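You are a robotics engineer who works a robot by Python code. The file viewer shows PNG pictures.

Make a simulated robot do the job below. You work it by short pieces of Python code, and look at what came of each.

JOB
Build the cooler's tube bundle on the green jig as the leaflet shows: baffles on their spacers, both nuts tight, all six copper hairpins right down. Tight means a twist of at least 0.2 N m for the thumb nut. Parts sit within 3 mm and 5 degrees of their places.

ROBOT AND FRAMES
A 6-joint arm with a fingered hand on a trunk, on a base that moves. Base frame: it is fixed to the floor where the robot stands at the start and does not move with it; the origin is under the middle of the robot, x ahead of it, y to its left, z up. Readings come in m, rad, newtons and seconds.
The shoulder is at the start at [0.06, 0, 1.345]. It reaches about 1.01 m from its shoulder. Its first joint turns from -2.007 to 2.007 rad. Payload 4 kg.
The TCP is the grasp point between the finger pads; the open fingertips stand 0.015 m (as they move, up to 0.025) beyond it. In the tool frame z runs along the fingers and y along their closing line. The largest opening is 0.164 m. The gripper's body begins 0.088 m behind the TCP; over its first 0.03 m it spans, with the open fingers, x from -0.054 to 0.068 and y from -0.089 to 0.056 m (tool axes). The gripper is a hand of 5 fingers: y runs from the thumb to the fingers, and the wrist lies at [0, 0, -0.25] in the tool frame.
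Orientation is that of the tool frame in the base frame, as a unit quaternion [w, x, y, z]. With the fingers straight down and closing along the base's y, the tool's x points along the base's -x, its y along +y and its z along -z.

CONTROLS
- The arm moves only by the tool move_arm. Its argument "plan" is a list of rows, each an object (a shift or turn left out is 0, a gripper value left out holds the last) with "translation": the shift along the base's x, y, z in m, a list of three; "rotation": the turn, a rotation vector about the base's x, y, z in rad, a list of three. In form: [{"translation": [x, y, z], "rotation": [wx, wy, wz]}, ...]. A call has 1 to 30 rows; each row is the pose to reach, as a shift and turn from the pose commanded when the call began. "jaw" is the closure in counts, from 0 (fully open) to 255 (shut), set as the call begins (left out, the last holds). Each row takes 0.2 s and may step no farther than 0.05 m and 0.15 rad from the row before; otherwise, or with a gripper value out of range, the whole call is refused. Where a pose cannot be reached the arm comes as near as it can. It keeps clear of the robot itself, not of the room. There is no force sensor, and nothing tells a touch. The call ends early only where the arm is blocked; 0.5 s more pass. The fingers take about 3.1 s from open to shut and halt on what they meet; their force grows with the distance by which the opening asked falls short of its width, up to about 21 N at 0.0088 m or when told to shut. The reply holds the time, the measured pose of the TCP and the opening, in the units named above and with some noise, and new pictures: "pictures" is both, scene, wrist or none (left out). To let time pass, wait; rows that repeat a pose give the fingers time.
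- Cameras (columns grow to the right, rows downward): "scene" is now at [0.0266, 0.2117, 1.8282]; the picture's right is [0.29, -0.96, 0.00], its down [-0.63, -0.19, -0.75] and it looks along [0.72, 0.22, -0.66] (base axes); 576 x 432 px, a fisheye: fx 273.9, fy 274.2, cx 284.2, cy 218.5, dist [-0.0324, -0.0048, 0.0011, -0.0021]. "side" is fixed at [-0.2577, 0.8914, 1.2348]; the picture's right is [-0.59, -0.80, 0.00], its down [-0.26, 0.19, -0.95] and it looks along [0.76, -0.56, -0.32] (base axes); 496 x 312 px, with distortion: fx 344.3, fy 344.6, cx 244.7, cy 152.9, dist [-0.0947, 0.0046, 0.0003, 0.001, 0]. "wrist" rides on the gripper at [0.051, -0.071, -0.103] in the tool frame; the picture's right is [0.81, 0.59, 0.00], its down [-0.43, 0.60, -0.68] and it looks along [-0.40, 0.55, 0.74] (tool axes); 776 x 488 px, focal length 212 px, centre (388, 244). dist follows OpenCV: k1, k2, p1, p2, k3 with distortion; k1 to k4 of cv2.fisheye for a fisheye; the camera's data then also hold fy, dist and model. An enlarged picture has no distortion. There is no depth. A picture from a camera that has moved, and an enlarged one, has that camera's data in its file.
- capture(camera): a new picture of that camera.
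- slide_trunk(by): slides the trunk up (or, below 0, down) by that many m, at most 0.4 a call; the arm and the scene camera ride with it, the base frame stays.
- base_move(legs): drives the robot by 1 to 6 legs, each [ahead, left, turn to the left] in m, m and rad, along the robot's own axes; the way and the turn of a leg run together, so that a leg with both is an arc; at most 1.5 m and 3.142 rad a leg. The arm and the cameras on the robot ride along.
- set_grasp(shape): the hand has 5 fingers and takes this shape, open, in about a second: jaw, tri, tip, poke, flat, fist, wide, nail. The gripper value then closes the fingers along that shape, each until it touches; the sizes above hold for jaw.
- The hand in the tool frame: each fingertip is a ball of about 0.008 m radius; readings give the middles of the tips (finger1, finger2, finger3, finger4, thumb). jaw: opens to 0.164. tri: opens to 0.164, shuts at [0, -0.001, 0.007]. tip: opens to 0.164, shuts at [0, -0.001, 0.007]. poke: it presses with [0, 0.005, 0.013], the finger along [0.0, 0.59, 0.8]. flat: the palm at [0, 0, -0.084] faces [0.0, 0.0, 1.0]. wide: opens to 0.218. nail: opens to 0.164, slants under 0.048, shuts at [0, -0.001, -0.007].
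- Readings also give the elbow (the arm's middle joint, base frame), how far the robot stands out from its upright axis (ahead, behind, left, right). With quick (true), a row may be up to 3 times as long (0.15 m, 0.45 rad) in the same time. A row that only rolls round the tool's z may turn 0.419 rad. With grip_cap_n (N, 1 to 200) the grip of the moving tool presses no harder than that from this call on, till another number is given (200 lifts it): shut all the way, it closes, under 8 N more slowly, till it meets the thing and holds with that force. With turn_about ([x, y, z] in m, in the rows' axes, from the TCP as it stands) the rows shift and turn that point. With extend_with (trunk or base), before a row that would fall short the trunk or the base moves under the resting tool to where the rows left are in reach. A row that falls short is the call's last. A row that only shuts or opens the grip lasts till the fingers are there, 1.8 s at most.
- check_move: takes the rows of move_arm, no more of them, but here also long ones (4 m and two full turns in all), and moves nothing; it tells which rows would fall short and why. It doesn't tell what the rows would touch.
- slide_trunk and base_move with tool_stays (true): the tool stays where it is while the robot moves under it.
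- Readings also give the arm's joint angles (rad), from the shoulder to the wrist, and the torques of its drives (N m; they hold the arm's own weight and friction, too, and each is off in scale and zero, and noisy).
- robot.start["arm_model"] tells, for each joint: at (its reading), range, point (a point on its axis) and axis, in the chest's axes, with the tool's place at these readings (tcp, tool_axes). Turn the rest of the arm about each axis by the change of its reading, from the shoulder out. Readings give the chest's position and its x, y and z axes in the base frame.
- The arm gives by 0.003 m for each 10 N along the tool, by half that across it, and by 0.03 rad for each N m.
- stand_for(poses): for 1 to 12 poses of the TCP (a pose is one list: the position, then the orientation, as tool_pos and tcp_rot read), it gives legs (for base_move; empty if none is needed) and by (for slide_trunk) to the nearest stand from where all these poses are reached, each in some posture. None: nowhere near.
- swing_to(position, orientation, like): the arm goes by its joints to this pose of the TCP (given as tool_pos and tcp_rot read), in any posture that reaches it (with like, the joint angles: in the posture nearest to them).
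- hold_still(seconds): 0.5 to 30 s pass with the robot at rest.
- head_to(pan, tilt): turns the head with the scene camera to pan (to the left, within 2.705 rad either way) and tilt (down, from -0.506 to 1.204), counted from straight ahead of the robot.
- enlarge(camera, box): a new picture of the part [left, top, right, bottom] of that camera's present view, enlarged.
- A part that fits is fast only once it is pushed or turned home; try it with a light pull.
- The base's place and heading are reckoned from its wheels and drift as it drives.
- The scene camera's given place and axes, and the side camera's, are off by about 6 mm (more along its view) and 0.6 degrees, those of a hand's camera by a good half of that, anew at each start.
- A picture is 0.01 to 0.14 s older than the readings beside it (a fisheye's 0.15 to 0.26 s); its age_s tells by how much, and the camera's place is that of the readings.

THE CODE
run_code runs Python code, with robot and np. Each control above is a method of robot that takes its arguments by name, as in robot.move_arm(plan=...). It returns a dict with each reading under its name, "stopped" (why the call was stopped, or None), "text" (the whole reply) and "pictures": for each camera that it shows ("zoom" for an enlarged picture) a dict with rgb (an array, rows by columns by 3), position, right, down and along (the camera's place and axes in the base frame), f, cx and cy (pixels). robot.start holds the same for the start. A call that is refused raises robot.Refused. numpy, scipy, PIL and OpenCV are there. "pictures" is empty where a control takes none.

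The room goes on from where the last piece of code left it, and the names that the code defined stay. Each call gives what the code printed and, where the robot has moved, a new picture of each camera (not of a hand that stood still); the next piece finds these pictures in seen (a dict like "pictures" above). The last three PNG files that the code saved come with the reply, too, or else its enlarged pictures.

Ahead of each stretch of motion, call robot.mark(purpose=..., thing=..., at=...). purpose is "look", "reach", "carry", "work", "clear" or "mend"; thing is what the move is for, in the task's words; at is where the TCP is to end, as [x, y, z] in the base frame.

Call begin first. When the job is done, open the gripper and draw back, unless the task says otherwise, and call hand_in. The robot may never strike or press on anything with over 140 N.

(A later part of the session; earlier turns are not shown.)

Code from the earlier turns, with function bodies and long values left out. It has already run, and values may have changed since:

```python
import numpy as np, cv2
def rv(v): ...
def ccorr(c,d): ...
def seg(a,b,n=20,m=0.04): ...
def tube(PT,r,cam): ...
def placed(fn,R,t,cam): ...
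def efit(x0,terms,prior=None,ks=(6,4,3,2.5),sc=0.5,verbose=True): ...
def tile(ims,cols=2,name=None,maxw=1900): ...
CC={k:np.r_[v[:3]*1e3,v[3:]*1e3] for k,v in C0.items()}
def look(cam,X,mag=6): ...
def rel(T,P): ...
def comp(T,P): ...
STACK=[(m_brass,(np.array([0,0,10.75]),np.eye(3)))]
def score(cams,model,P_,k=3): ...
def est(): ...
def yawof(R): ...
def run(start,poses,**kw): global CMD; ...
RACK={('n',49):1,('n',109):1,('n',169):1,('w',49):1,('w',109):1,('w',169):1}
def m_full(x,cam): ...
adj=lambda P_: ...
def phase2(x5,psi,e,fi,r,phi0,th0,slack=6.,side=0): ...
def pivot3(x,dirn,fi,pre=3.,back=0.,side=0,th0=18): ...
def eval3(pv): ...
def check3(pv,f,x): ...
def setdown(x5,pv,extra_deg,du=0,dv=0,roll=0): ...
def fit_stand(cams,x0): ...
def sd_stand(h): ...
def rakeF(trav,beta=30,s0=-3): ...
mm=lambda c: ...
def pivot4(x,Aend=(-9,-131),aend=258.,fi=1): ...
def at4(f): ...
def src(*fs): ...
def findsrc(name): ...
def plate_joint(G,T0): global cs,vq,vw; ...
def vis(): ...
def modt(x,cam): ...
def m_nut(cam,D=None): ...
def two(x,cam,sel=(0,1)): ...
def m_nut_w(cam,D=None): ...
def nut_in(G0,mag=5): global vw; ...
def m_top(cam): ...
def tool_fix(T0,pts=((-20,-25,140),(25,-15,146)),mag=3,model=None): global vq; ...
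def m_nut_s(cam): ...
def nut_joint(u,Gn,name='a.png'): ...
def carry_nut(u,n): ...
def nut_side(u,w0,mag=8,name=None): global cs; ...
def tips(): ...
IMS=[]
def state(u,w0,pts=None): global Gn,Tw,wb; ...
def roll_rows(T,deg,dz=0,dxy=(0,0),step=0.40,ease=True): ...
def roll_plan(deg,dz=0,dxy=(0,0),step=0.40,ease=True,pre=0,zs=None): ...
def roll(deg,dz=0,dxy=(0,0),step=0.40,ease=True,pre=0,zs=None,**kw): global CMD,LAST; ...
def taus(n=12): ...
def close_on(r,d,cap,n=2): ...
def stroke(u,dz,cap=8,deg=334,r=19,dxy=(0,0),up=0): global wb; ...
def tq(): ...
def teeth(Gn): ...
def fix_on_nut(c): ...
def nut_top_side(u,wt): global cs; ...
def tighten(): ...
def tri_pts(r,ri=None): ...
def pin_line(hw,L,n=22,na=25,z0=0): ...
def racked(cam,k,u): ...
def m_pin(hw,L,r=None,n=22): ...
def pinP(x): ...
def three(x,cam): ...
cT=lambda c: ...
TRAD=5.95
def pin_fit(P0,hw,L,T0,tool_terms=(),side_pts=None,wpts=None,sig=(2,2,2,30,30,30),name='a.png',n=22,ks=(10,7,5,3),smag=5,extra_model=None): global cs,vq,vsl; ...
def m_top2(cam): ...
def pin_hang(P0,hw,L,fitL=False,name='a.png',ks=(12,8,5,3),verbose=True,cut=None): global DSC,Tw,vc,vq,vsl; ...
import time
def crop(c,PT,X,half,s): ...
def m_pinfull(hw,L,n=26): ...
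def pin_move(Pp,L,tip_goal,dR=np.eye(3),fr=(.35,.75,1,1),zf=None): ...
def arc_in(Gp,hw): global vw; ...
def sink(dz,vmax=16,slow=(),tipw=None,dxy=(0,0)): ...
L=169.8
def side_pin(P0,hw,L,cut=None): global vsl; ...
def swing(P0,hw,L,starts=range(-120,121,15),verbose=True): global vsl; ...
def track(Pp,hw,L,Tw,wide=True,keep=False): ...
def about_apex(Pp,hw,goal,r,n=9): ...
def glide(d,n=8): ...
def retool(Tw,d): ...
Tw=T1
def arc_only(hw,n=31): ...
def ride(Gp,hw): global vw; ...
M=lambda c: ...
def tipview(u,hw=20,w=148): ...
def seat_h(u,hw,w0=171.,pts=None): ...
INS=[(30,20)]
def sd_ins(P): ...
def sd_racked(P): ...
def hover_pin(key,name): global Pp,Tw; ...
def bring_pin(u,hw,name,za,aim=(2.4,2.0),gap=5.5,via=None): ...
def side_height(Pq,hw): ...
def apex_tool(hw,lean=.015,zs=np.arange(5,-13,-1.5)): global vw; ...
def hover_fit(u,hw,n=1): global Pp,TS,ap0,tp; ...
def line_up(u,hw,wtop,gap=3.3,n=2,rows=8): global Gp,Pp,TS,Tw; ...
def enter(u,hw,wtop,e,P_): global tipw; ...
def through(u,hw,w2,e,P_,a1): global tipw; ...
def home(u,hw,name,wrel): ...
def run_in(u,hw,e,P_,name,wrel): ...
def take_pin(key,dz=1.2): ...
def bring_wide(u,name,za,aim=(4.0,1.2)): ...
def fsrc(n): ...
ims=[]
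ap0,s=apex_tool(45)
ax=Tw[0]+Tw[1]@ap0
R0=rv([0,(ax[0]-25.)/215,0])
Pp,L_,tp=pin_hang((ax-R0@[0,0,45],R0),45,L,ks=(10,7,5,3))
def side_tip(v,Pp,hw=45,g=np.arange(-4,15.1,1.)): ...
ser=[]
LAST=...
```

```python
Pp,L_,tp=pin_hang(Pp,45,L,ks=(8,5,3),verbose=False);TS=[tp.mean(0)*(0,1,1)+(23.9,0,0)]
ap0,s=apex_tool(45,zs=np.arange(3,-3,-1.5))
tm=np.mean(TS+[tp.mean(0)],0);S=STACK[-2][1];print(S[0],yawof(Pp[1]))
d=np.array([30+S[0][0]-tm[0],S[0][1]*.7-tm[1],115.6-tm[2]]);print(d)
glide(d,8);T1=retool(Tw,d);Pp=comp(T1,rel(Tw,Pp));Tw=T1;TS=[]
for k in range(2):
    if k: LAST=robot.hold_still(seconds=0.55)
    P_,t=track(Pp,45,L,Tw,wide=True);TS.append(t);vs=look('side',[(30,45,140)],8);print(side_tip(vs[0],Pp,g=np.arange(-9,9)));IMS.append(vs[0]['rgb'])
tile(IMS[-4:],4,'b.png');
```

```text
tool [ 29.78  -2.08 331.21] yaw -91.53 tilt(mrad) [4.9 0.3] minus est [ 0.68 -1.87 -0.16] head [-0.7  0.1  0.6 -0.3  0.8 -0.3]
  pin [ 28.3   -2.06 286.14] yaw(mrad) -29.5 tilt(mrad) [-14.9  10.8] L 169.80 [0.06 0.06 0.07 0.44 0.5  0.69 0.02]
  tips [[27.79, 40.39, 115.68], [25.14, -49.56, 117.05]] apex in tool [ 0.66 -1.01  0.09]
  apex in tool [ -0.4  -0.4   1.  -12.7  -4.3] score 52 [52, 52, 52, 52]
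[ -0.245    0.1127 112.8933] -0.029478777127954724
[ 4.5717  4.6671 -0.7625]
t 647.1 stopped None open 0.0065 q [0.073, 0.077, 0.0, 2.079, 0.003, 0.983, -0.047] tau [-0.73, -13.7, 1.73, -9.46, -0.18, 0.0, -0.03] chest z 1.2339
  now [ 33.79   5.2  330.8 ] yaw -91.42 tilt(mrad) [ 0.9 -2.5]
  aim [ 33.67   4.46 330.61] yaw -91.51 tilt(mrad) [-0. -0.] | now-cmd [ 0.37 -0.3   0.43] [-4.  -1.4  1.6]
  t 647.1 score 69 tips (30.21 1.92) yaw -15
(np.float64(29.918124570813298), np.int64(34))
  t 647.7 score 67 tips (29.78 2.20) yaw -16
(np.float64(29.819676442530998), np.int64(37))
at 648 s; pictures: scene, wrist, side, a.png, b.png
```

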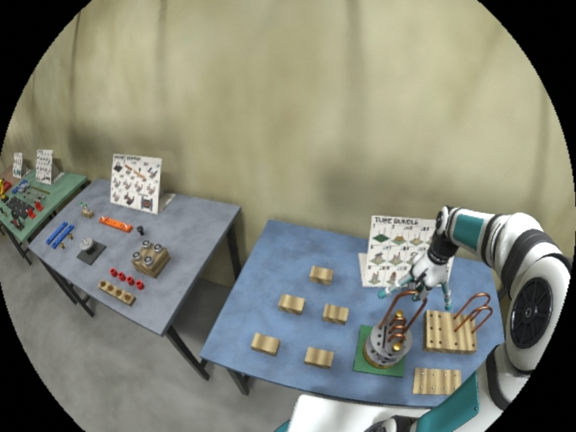

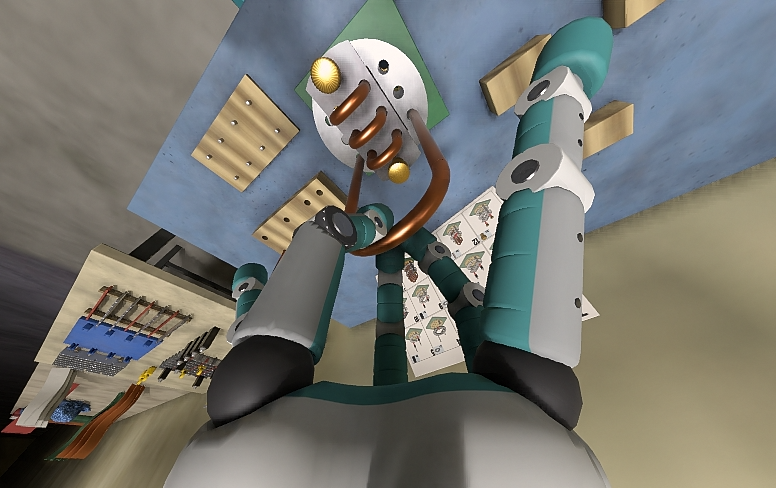

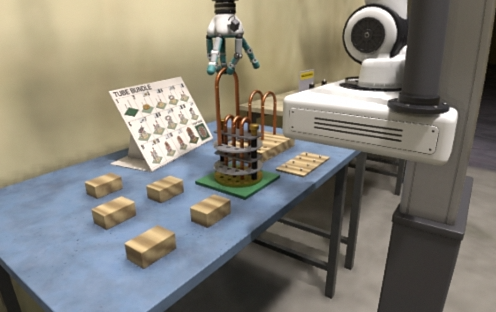

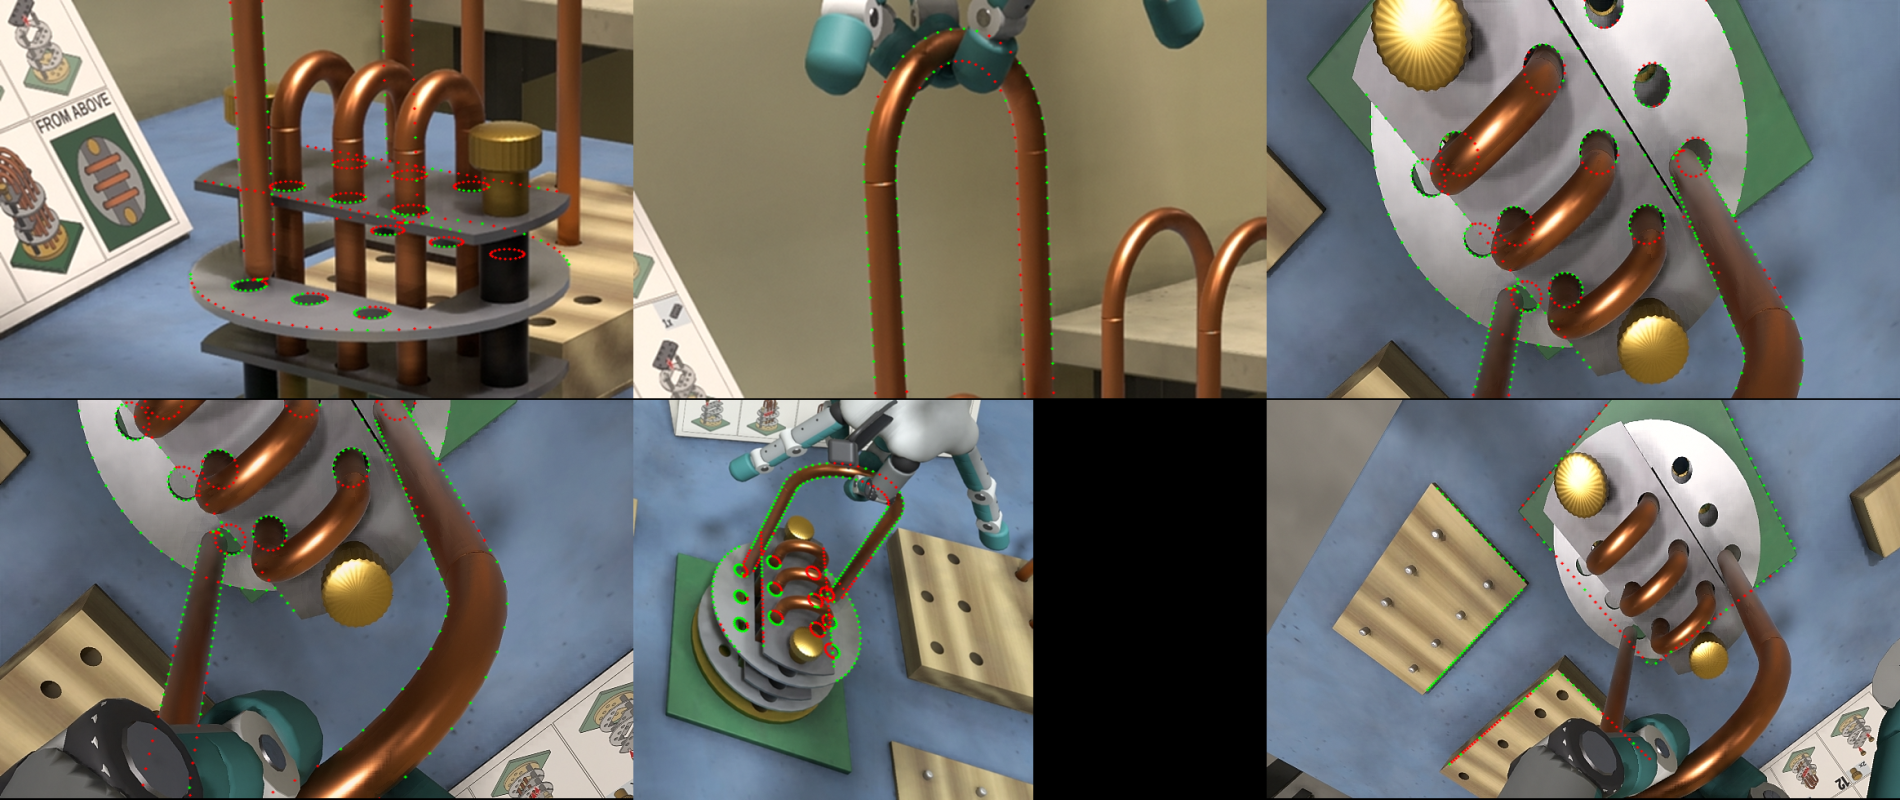

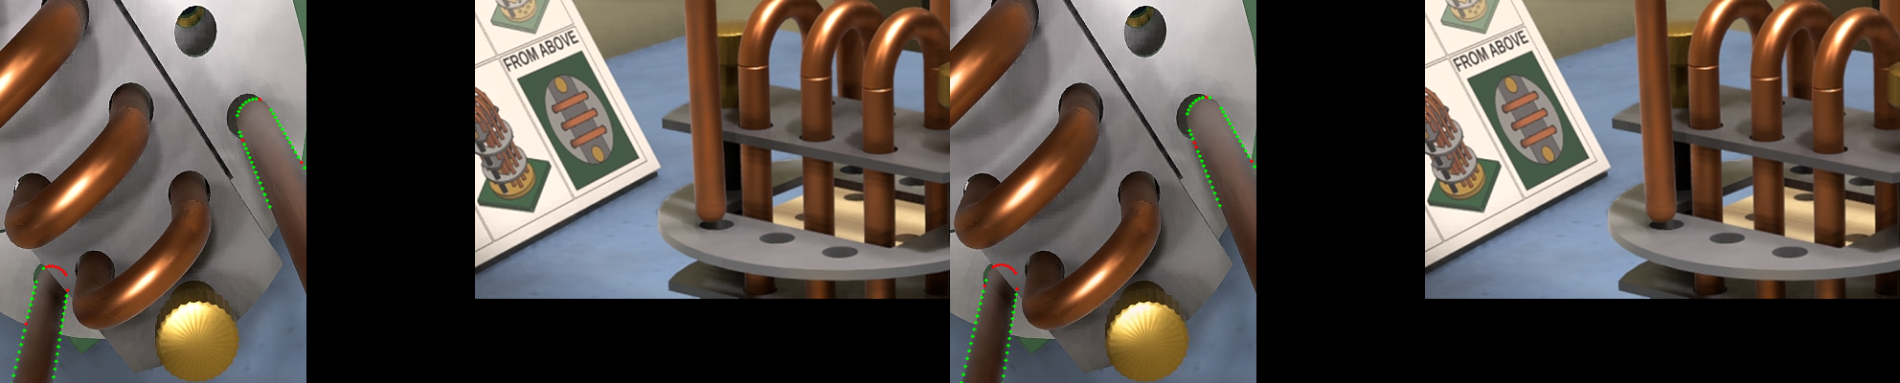

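```python
for d in (.7,.6,.5):
    LAST=robot.hold_still(seconds=d);P_,t=track(Pp,45,L,Tw,wide=False);TS.append(t)
Pp,L_,tp=pin_hang(P_,45,L,ks=(8,5,3),verbose=False)
print(np.round(TS,2));tile(IMS[-3:],3,'b.png');
```

```text
t 648.4 score 67 tips (30.94 3.21) yaw -3
  t 649.0 score 63 tips (31.15 4.36) yaw -3
  t 649.5 score 67 tips (31.16 4.12) yaw -4
  tool [ 34.1    3.32 330.82] yaw -91.52 tilt(mrad) [5.2 0.5] minus est [ 0.45 -1.15  0.21] head [-0.7 -0.4  0.6 -0.7  0.7 -0.3]
  pin [ 32.63   4.12 285.89] yaw(mrad) 0.5 tilt(mrad) [ 0.5 10.1] L 169.80 [0.06 0.06 0.08 0.49 0.49 0.61 0.02]
  tips [[30.9, 49.2, 116.12], [30.95, -40.8, 116.07]] apex in tool [ 0.75 -1.04 -0.06]
[[ 30.21   1.92 115.99]
 [ 29.78   2.2  116.  ]
 [ 30.94   3.21 115.97]
 [ 31.15   4.36 115.97]
 [ 31.16   4.12 115.97]]
at 650 s; pictures: scene, wrist, side, a.png, b.png
```

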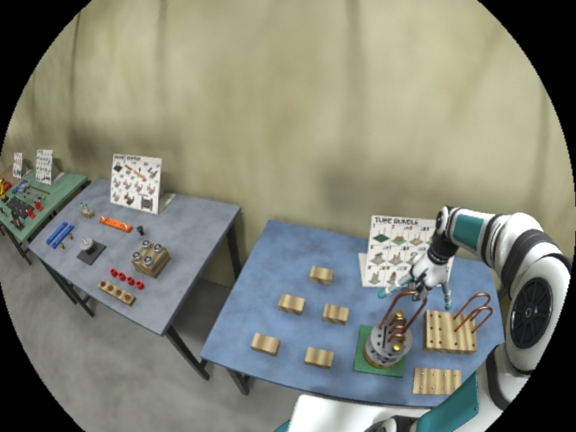

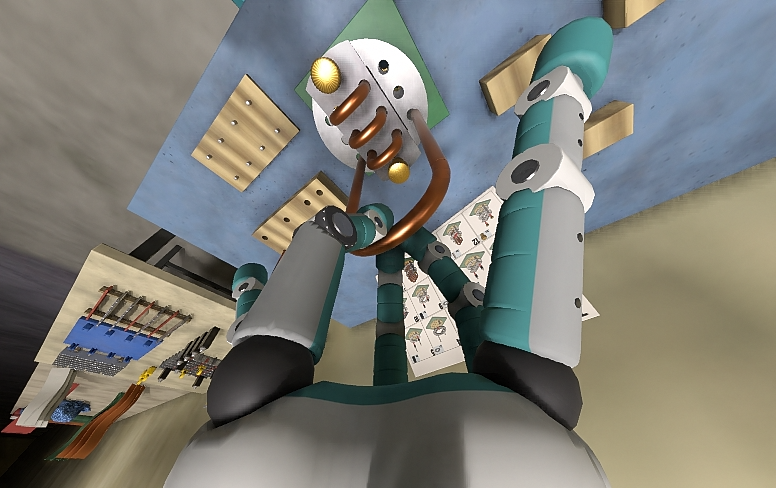

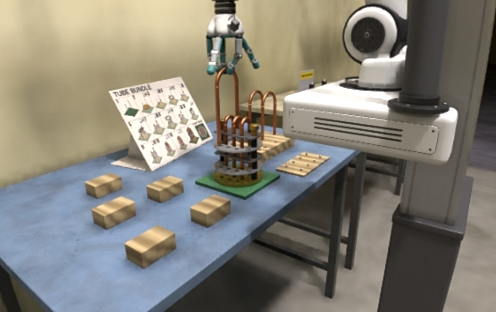

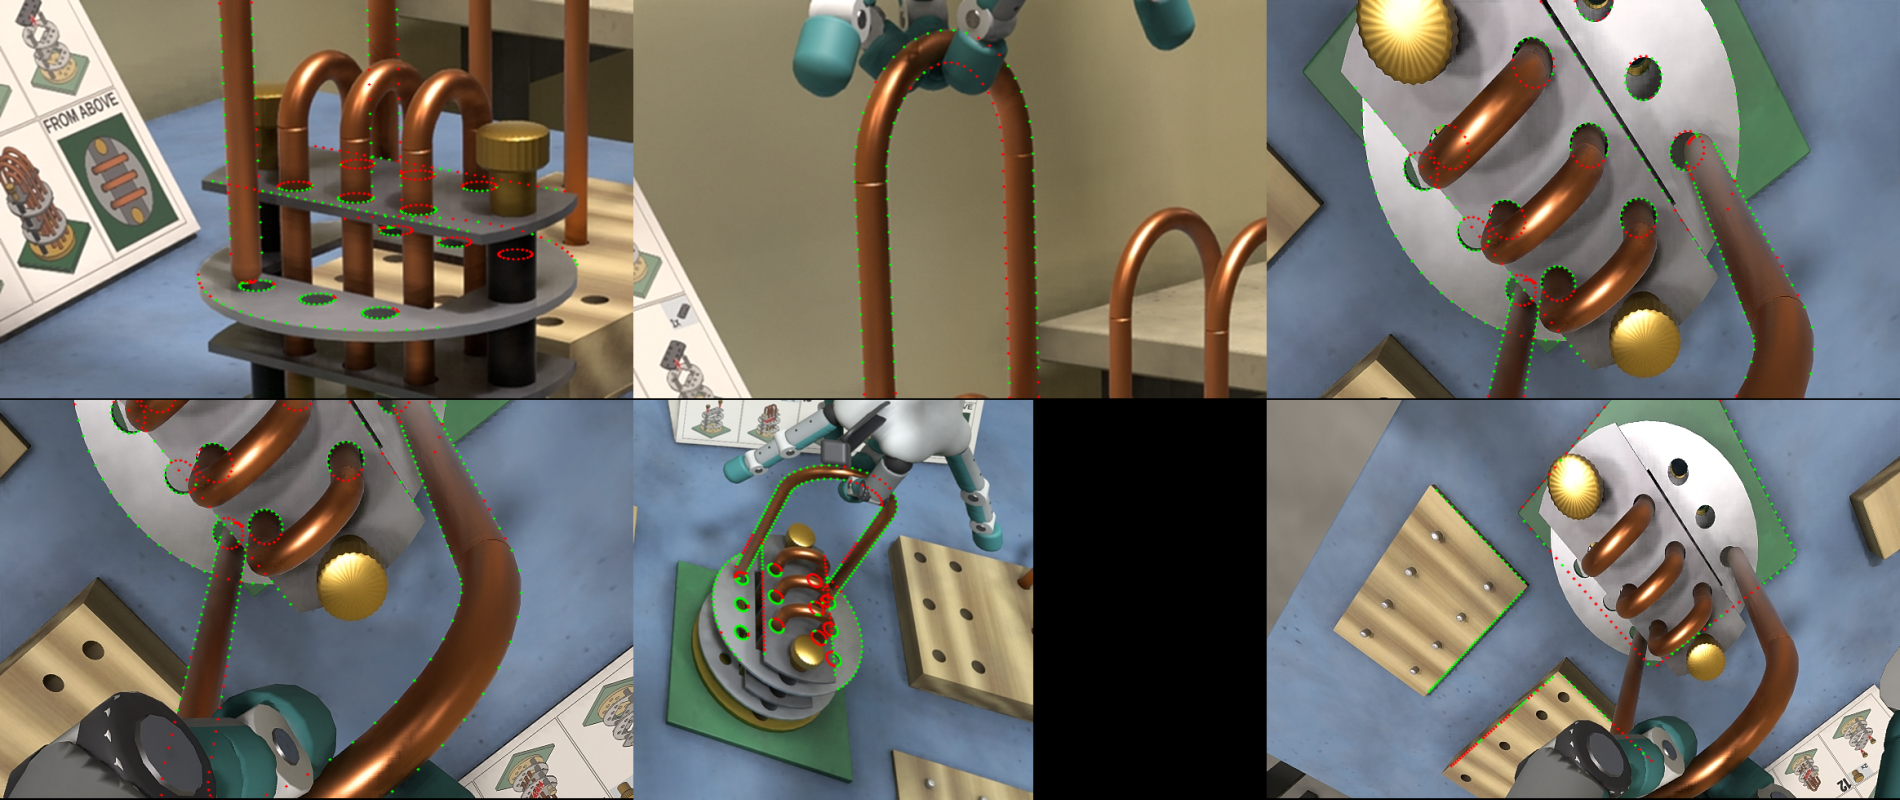

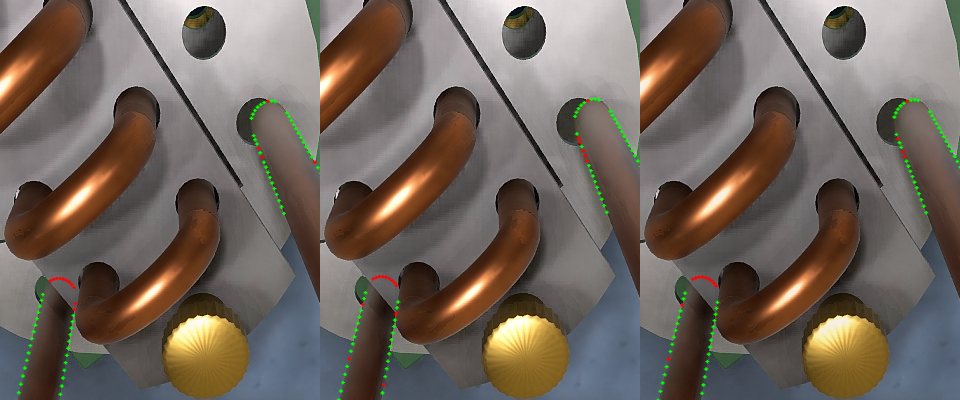

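```python
a0,s=apex_tool(45,zs=np.arange(3,-4,-1.5));T=est();e=np.array([1.1,3.6,0])
rows=[(T[0]-e*a-(0,0,z),T[1]) for a,z in((.25,.2),(.5,.5),(.75,.9),(1,1.6),(1,4.2),(1,7),(1,8.4))]
run(T,rows);assert LAST['stopped'] is None
a1,s=apex_tool(45,zs=a0[2]+np.array([1.,-1,-3,-5,-7]));tipw=116.1-8.4
vs=look('side',[(30,0,112)],7);vq=look('wrist',[(30,0,130)],4)
tile([IMS[-2],IMS[-1],cv2.resize(vs[0]['rgb'],None,fx=1.55,fy=1.55),vq[0]['rgb']],2,'a.png');
```

```text
apex in tool [  0.3  -0.5   0.7 -11.9 -30.6] score 52 [52, 52, 52, 52, 52]
t 651.5 stopped None open 0.0073 q [0.082, 0.086, 0.0, 2.091, 0.003, 0.962, -0.056] tau [-0.08, -14.68, 1.59, -9.09, -0.11, 0.02, -0.09] chest z 1.2339
  now [ 31.32   2.37 322.07] yaw -91.53 tilt(mrad) [ 2.8 -0.7]
  aim [ 32.55   0.88 322.21] yaw -91.51 tilt(mrad) [-0. -0.] | now-cmd [-1.    0.47  0.1 ] [-2.2  0.5 -0.4]
  apex in tool [  0.2  -0.4   0.3 -14.2 -15.7] score 54 [54, 53, 52, 52, 17]
at 652 s; pictures: scene, wrist, side, a.png
```

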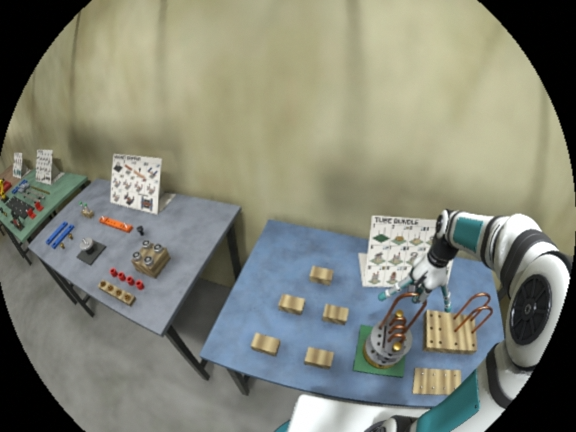

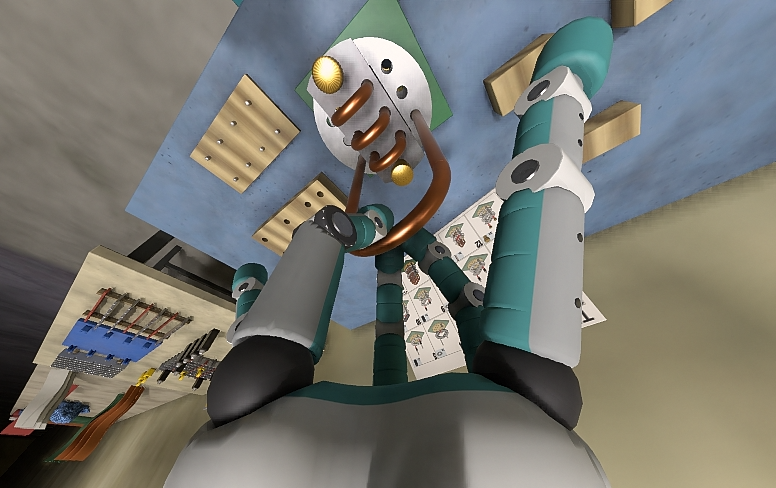

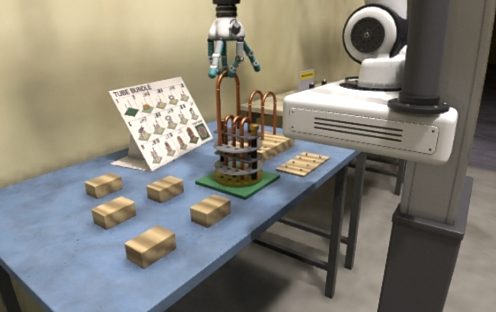

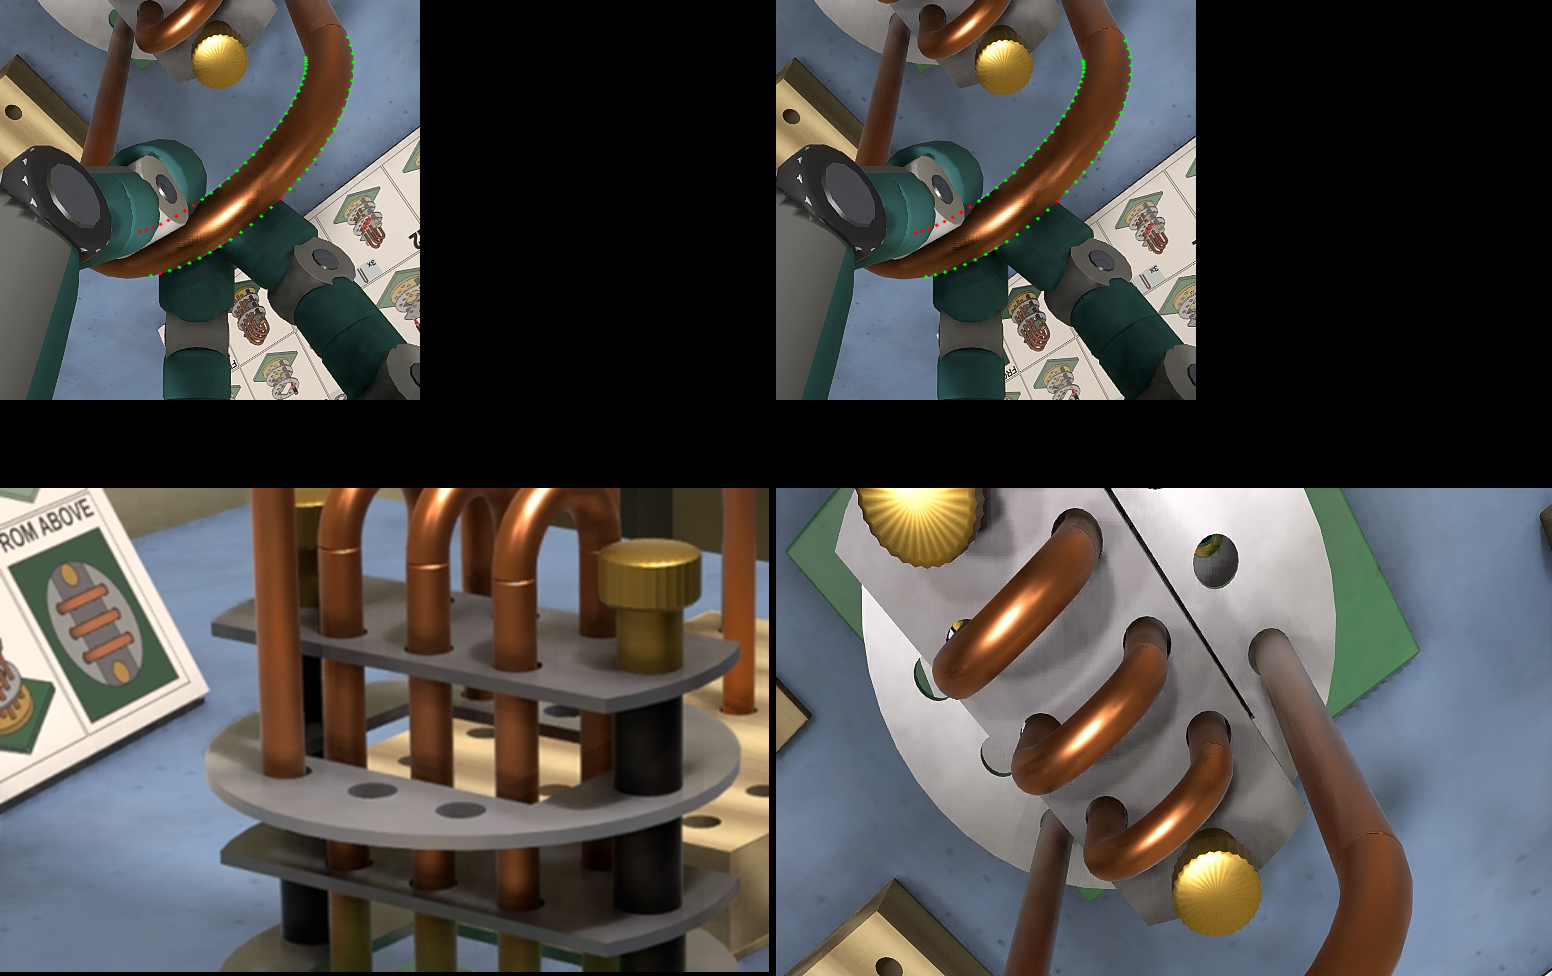

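```python
ok,a2=through(30,45,44.75,e/.7,Pp,a1);n=2
if ok: h=home(30,45,'first wide hairpin',220.5);n=3
tile(IMS[-n:],3,'a.png');
```

```text
bend shift [-2.28 -0.75]
t 653.7 stopped None open 0.0073 q [0.084, 0.201, 0.0, 2.157, 0.003, 0.782, -0.058] tau [-0.02, -15.56, 1.79, -7.86, -0.17, 0.04, -0.07] chest z 1.2339
  now [ 31.     2.26 250.95] yaw -91.37 tilt(mrad) [ 2.7 -3.2]
  aim [ 30.28   0.12 251.26] yaw -91.51 tilt(mrad) [-0.  0.] | now-cmd [ 0.96  1.11 -0.07] [-2.3 -2.1  2.4]
  apex in tool [  0.3  -0.4   0.1 -22.5 -27.2] score 53 [53, 53, 52, 52, 18, 16]
through True
t 655.0 stopped None open 0.007 q [0.084, 0.265, 0.0, 2.173, 0.003, 0.7, -0.058] tau [-0.8, -16.57, 1.66, -7.14, -0.21, 0.02, -0.05] chest z 1.2339
  now [ 30.03   0.43 220.24] yaw -91.56 tilt(mrad) [ 0.2 -2.6]
  aim [ 30.29   0.11 220.5 ] yaw -91.51 tilt(mrad) [-0.  0.] | now-cmd [-0.01 -0.72 -0.01] [-4.8 -1.5 -0.9]
t 656.6 stopped None open 0.0208 q [0.082, 0.264, 0.0, 2.173, 0.003, 0.702, -0.058] tau [-0.28, -15.18, 1.71, -7.11, -0.2, 0.04, -0.05] chest z 1.234
  tips [[107.7, -34.8, -6.8], [9.5, 14.1, 5.9], [-11.3, 14.0, 6.3], [-112.1, -35.8, -9.6], [-0.3, -17.1, 5.9]] r [113.2  17.   18.  117.7  17.1]
  arc centre w 170.75 sideways -1.19 score 43 [43, 43, 43, 43, 19, 19, 21, 23, 17]
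at 657 s; pictures: scene, wrist, side, a.png
```

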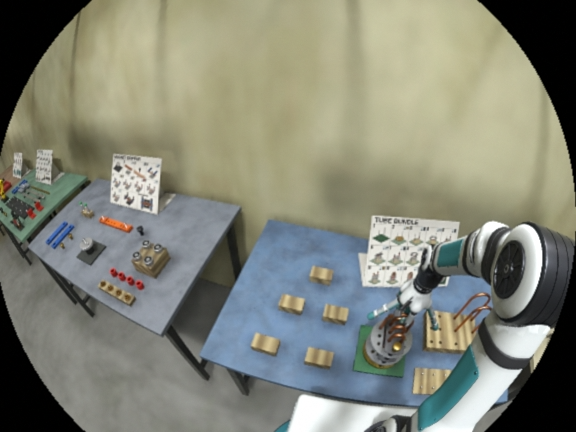

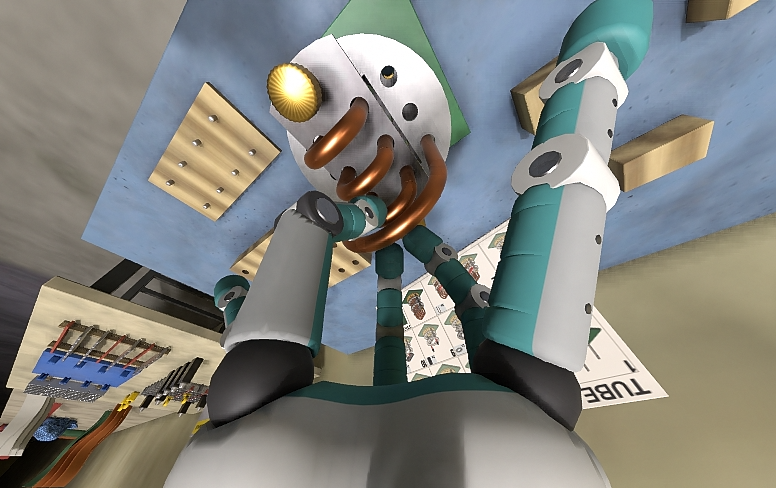

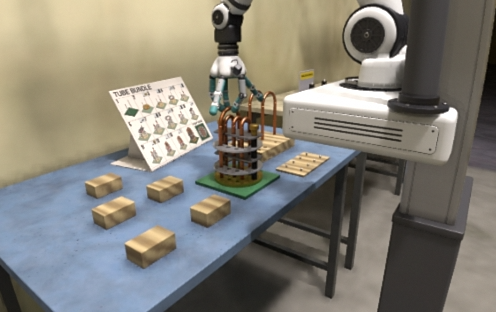

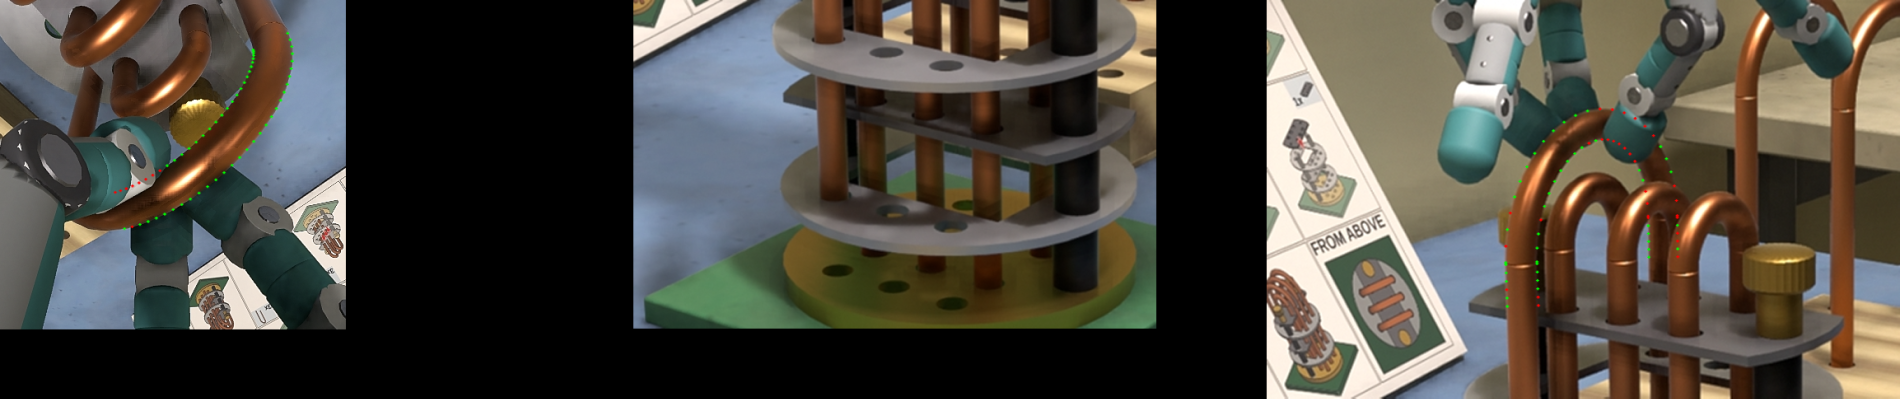

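```python
INS.append((30,45));print(RACK.keys())
hover_pin(('w',109),'second wide hairpin')
```

```text
dict_keys([('w', 109), ('w', 169)])
  clearance (np.float64(13.5), 'racked', 'f2.2')
t 660.3 stopped None open 0.0275 q [0.654, 0.73, 0.0, 1.384, 0.003, 1.026, -0.649] tau [-0.31, -25.5, 1.75, -8.74, -0.27, -0.01, -0.04] chest z 1.2341
  now [ 110.61 -349.78  232.76] yaw -90.32 tilt(mrad) [ 1.5 -1. ]
  aim [ 111.2 -350.3  233.6] yaw -90.00 tilt(mrad) [0. 0.] | now-cmd [-0.35 -0.52 -0.59] [-3.5  0.1 -5.5]
 fit: [(127, 130, 0.21), (58, 74, 0.27), (79, 95, 0.18), (37, 37, 0.04)]
  pin [ 110.37 -350.38  162.78] yaw(mrad) -2.2 tilt(mrad) [-3.5 -2.5] [0.14 0.22 0.11 1.26 1.04 0.92]
  tool [ 113.21 -350.    232.8 ] yaw -90.27 tilt(mrad) [-0.2 -0.5] apex in tool [-0.23 -2.97 25.02]
at 660 s; pictures: scene, wrist, side, a.png
```

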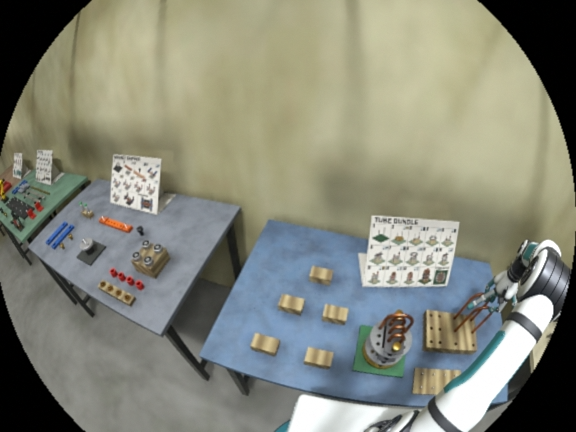

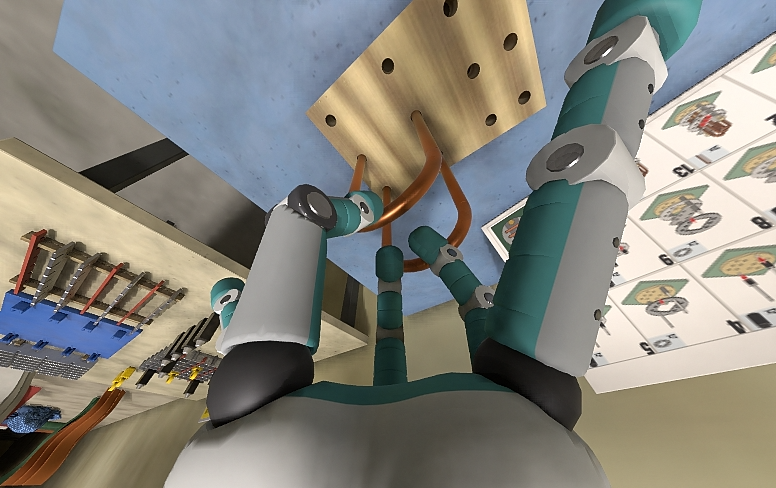

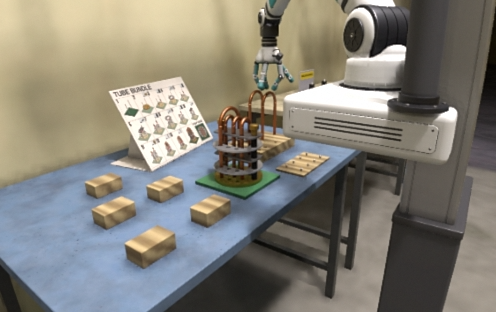

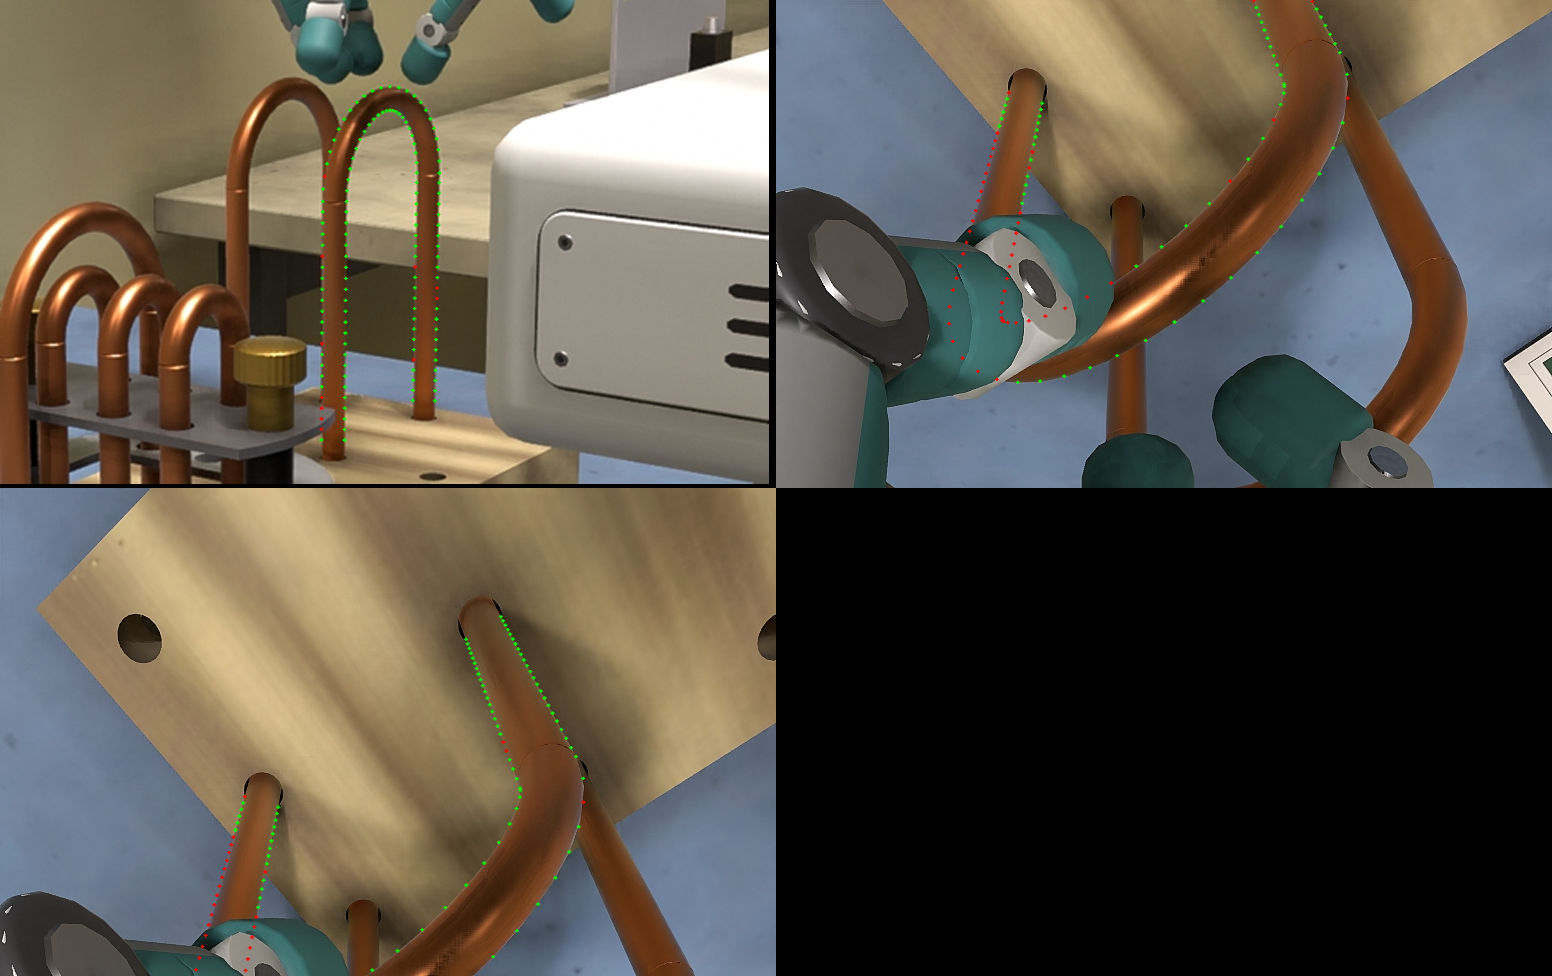

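```python
za=take_pin(('w',109));print(za)
```

```text
t 661.5 stopped None open 0.0275 q [0.658, 0.757, 0.0, 1.401, 0.003, 0.981, -0.653] tau [-0.04, -24.83, 1.82, -8.7, -0.22, -0.02, -0.05] chest z 1.2342
  now [ 106.8  -349.47  209.27] yaw -90.41 tilt(mrad) [3.6 0.2]
  aim [ 111.26 -350.22  208.98] yaw -90.00 tilt(mrad) [-0.  0.] | now-cmd [-2.2   0.01 -0.26] [-1.4  1.2 -7.2]
  apex in tool [-0.3  0.7  1.8 10.3 -8.6] score 56 [22, 24, 56, 56, 55, 54, 20]
t 663.0 stopped None open 0.0058 q [0.658, 0.757, 0.0, 1.403, 0.003, 0.981, -0.653] tau [-0.17, -26.26, 1.79, -9.36, -0.23, 0.14, -0.03] chest z 1.2342
  tips [[105.8, -35.2, -5.1], [6.7, 8.7, 8.0], [-7.0, 10.8, 6.8], [-102.6, -33.0, -3.3], [-0.2, -12.4, 6.6]] r [111.5  11.   12.9 107.8  12.4]
  apex in tool [  0.3  -0.7   2.7  -9.2 -42.8] score 50 [46, 50, 48, 21, 17, 13, 17, 11]
2.689779599226165
at 663 s; pictures: scene, wrist, side, c.png
```

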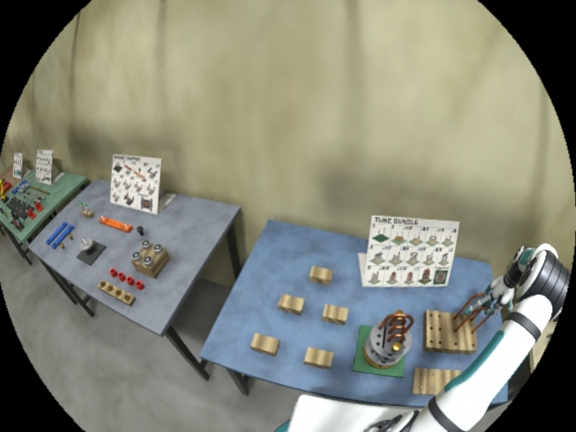

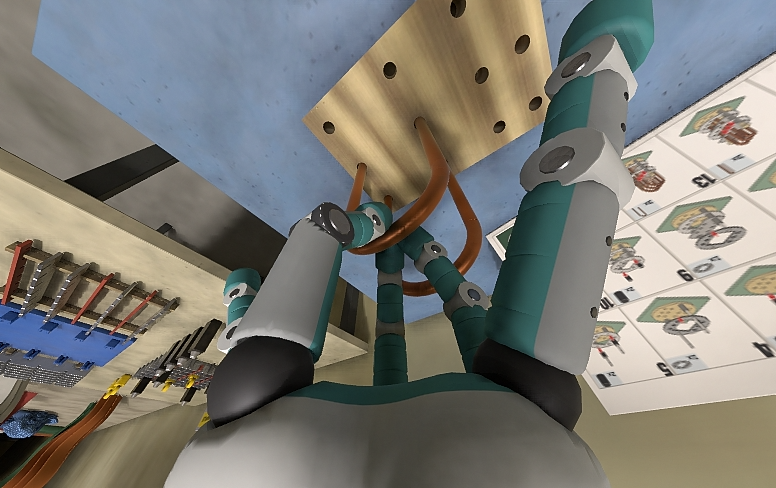

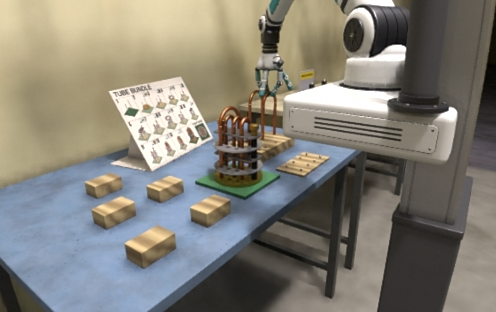

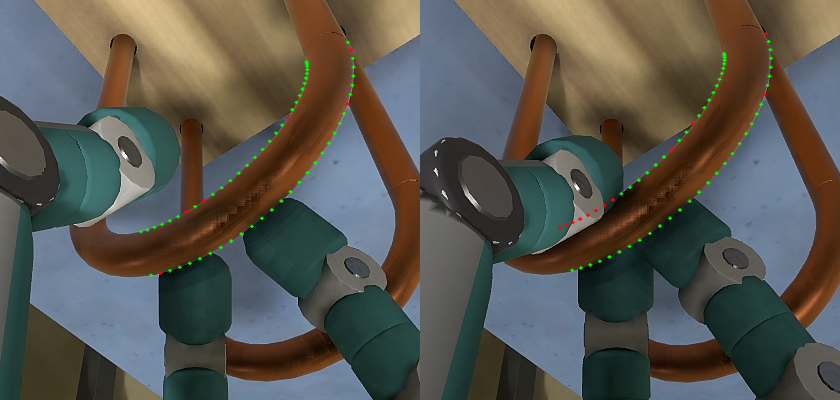

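```python
bring_wide(0,'second wide hairpin',2.0,aim=(1.5,0.0))
hover_fit(0,45,n=2)
```

```text
30 21.5
t 669.8 stopped None open 0.0067 q [0.089, -0.061, 0.0, 2.121, 0.002, 1.08, -0.082] tau [-0.03, -11.39, 1.7, -10.13, -0.12, 0.01, -0.09] chest z 1.2343
  now [ -0.25   1.85 370.38] yaw -90.25 tilt(mrad) [ 1.3 -2.5]
  aim [  1.5    0.   371.55] yaw -90.00 tilt(mrad) [-0.  0.] | now-cmd [-0.2   0.27 -0.4 ] [-3.7 -1.5 -4.3]
[[99.7, -33.1, -0.3], [7.2, 8.8, 7.0], [-7.0, 10.8, 6.8], [-99.1, -31.9, -1.5], [-0.2, -12.4, 6.6]]
  apex in tool [  0.7  -1.1   2.  -33.1 -36.8] score 54 [54, 54, 54, 54, 54, 19, 18, 17, 16, 19, 10, 11]
  t 669.8 score 140 bend -0.06 tips 4.04 w 155.26 lean -24.3
 fit: [(57, 67, 0.5), (76, 91, 0.42), (84, 89, 0.26), (112, 123, 0.28), (110, 138, 0.53), (188, 239, 0.39), (151, 175, 0.51), (173, 213, 0.43), (150, 153, 0.24)]
  tool [  0.56   0.43 372.16] yaw -90.24 tilt(mrad) [2. 1.] minus est [ 0.36 -0.05  1.14] head [ 0.2  0.7  0.2  0.5 -0.1 -0.2]
  pin [ -0.74   1.35 325.89] yaw(mrad) 22.4 tilt(mrad) [28.7 -8.4] L 169.80 [0.07 0.08 0.06 0.45 0.43 0.64 0.02]
  tips [[-0.33, 51.19, 157.45], [1.7, -38.75, 154.88]] apex in tool [-0.38 -1.67  1.29]
  t 669.8 score 78 tips (0.71 6.10) yaw 25
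  t 669.8 score 78 tips (3.54 5.03) yaw 24
  t 669.8 score 77 tips (1.45 4.89) yaw 25
[  1.9    5.34 156.16]
at 671 s; pictures: scene, wrist, side, a.png, b.png
```

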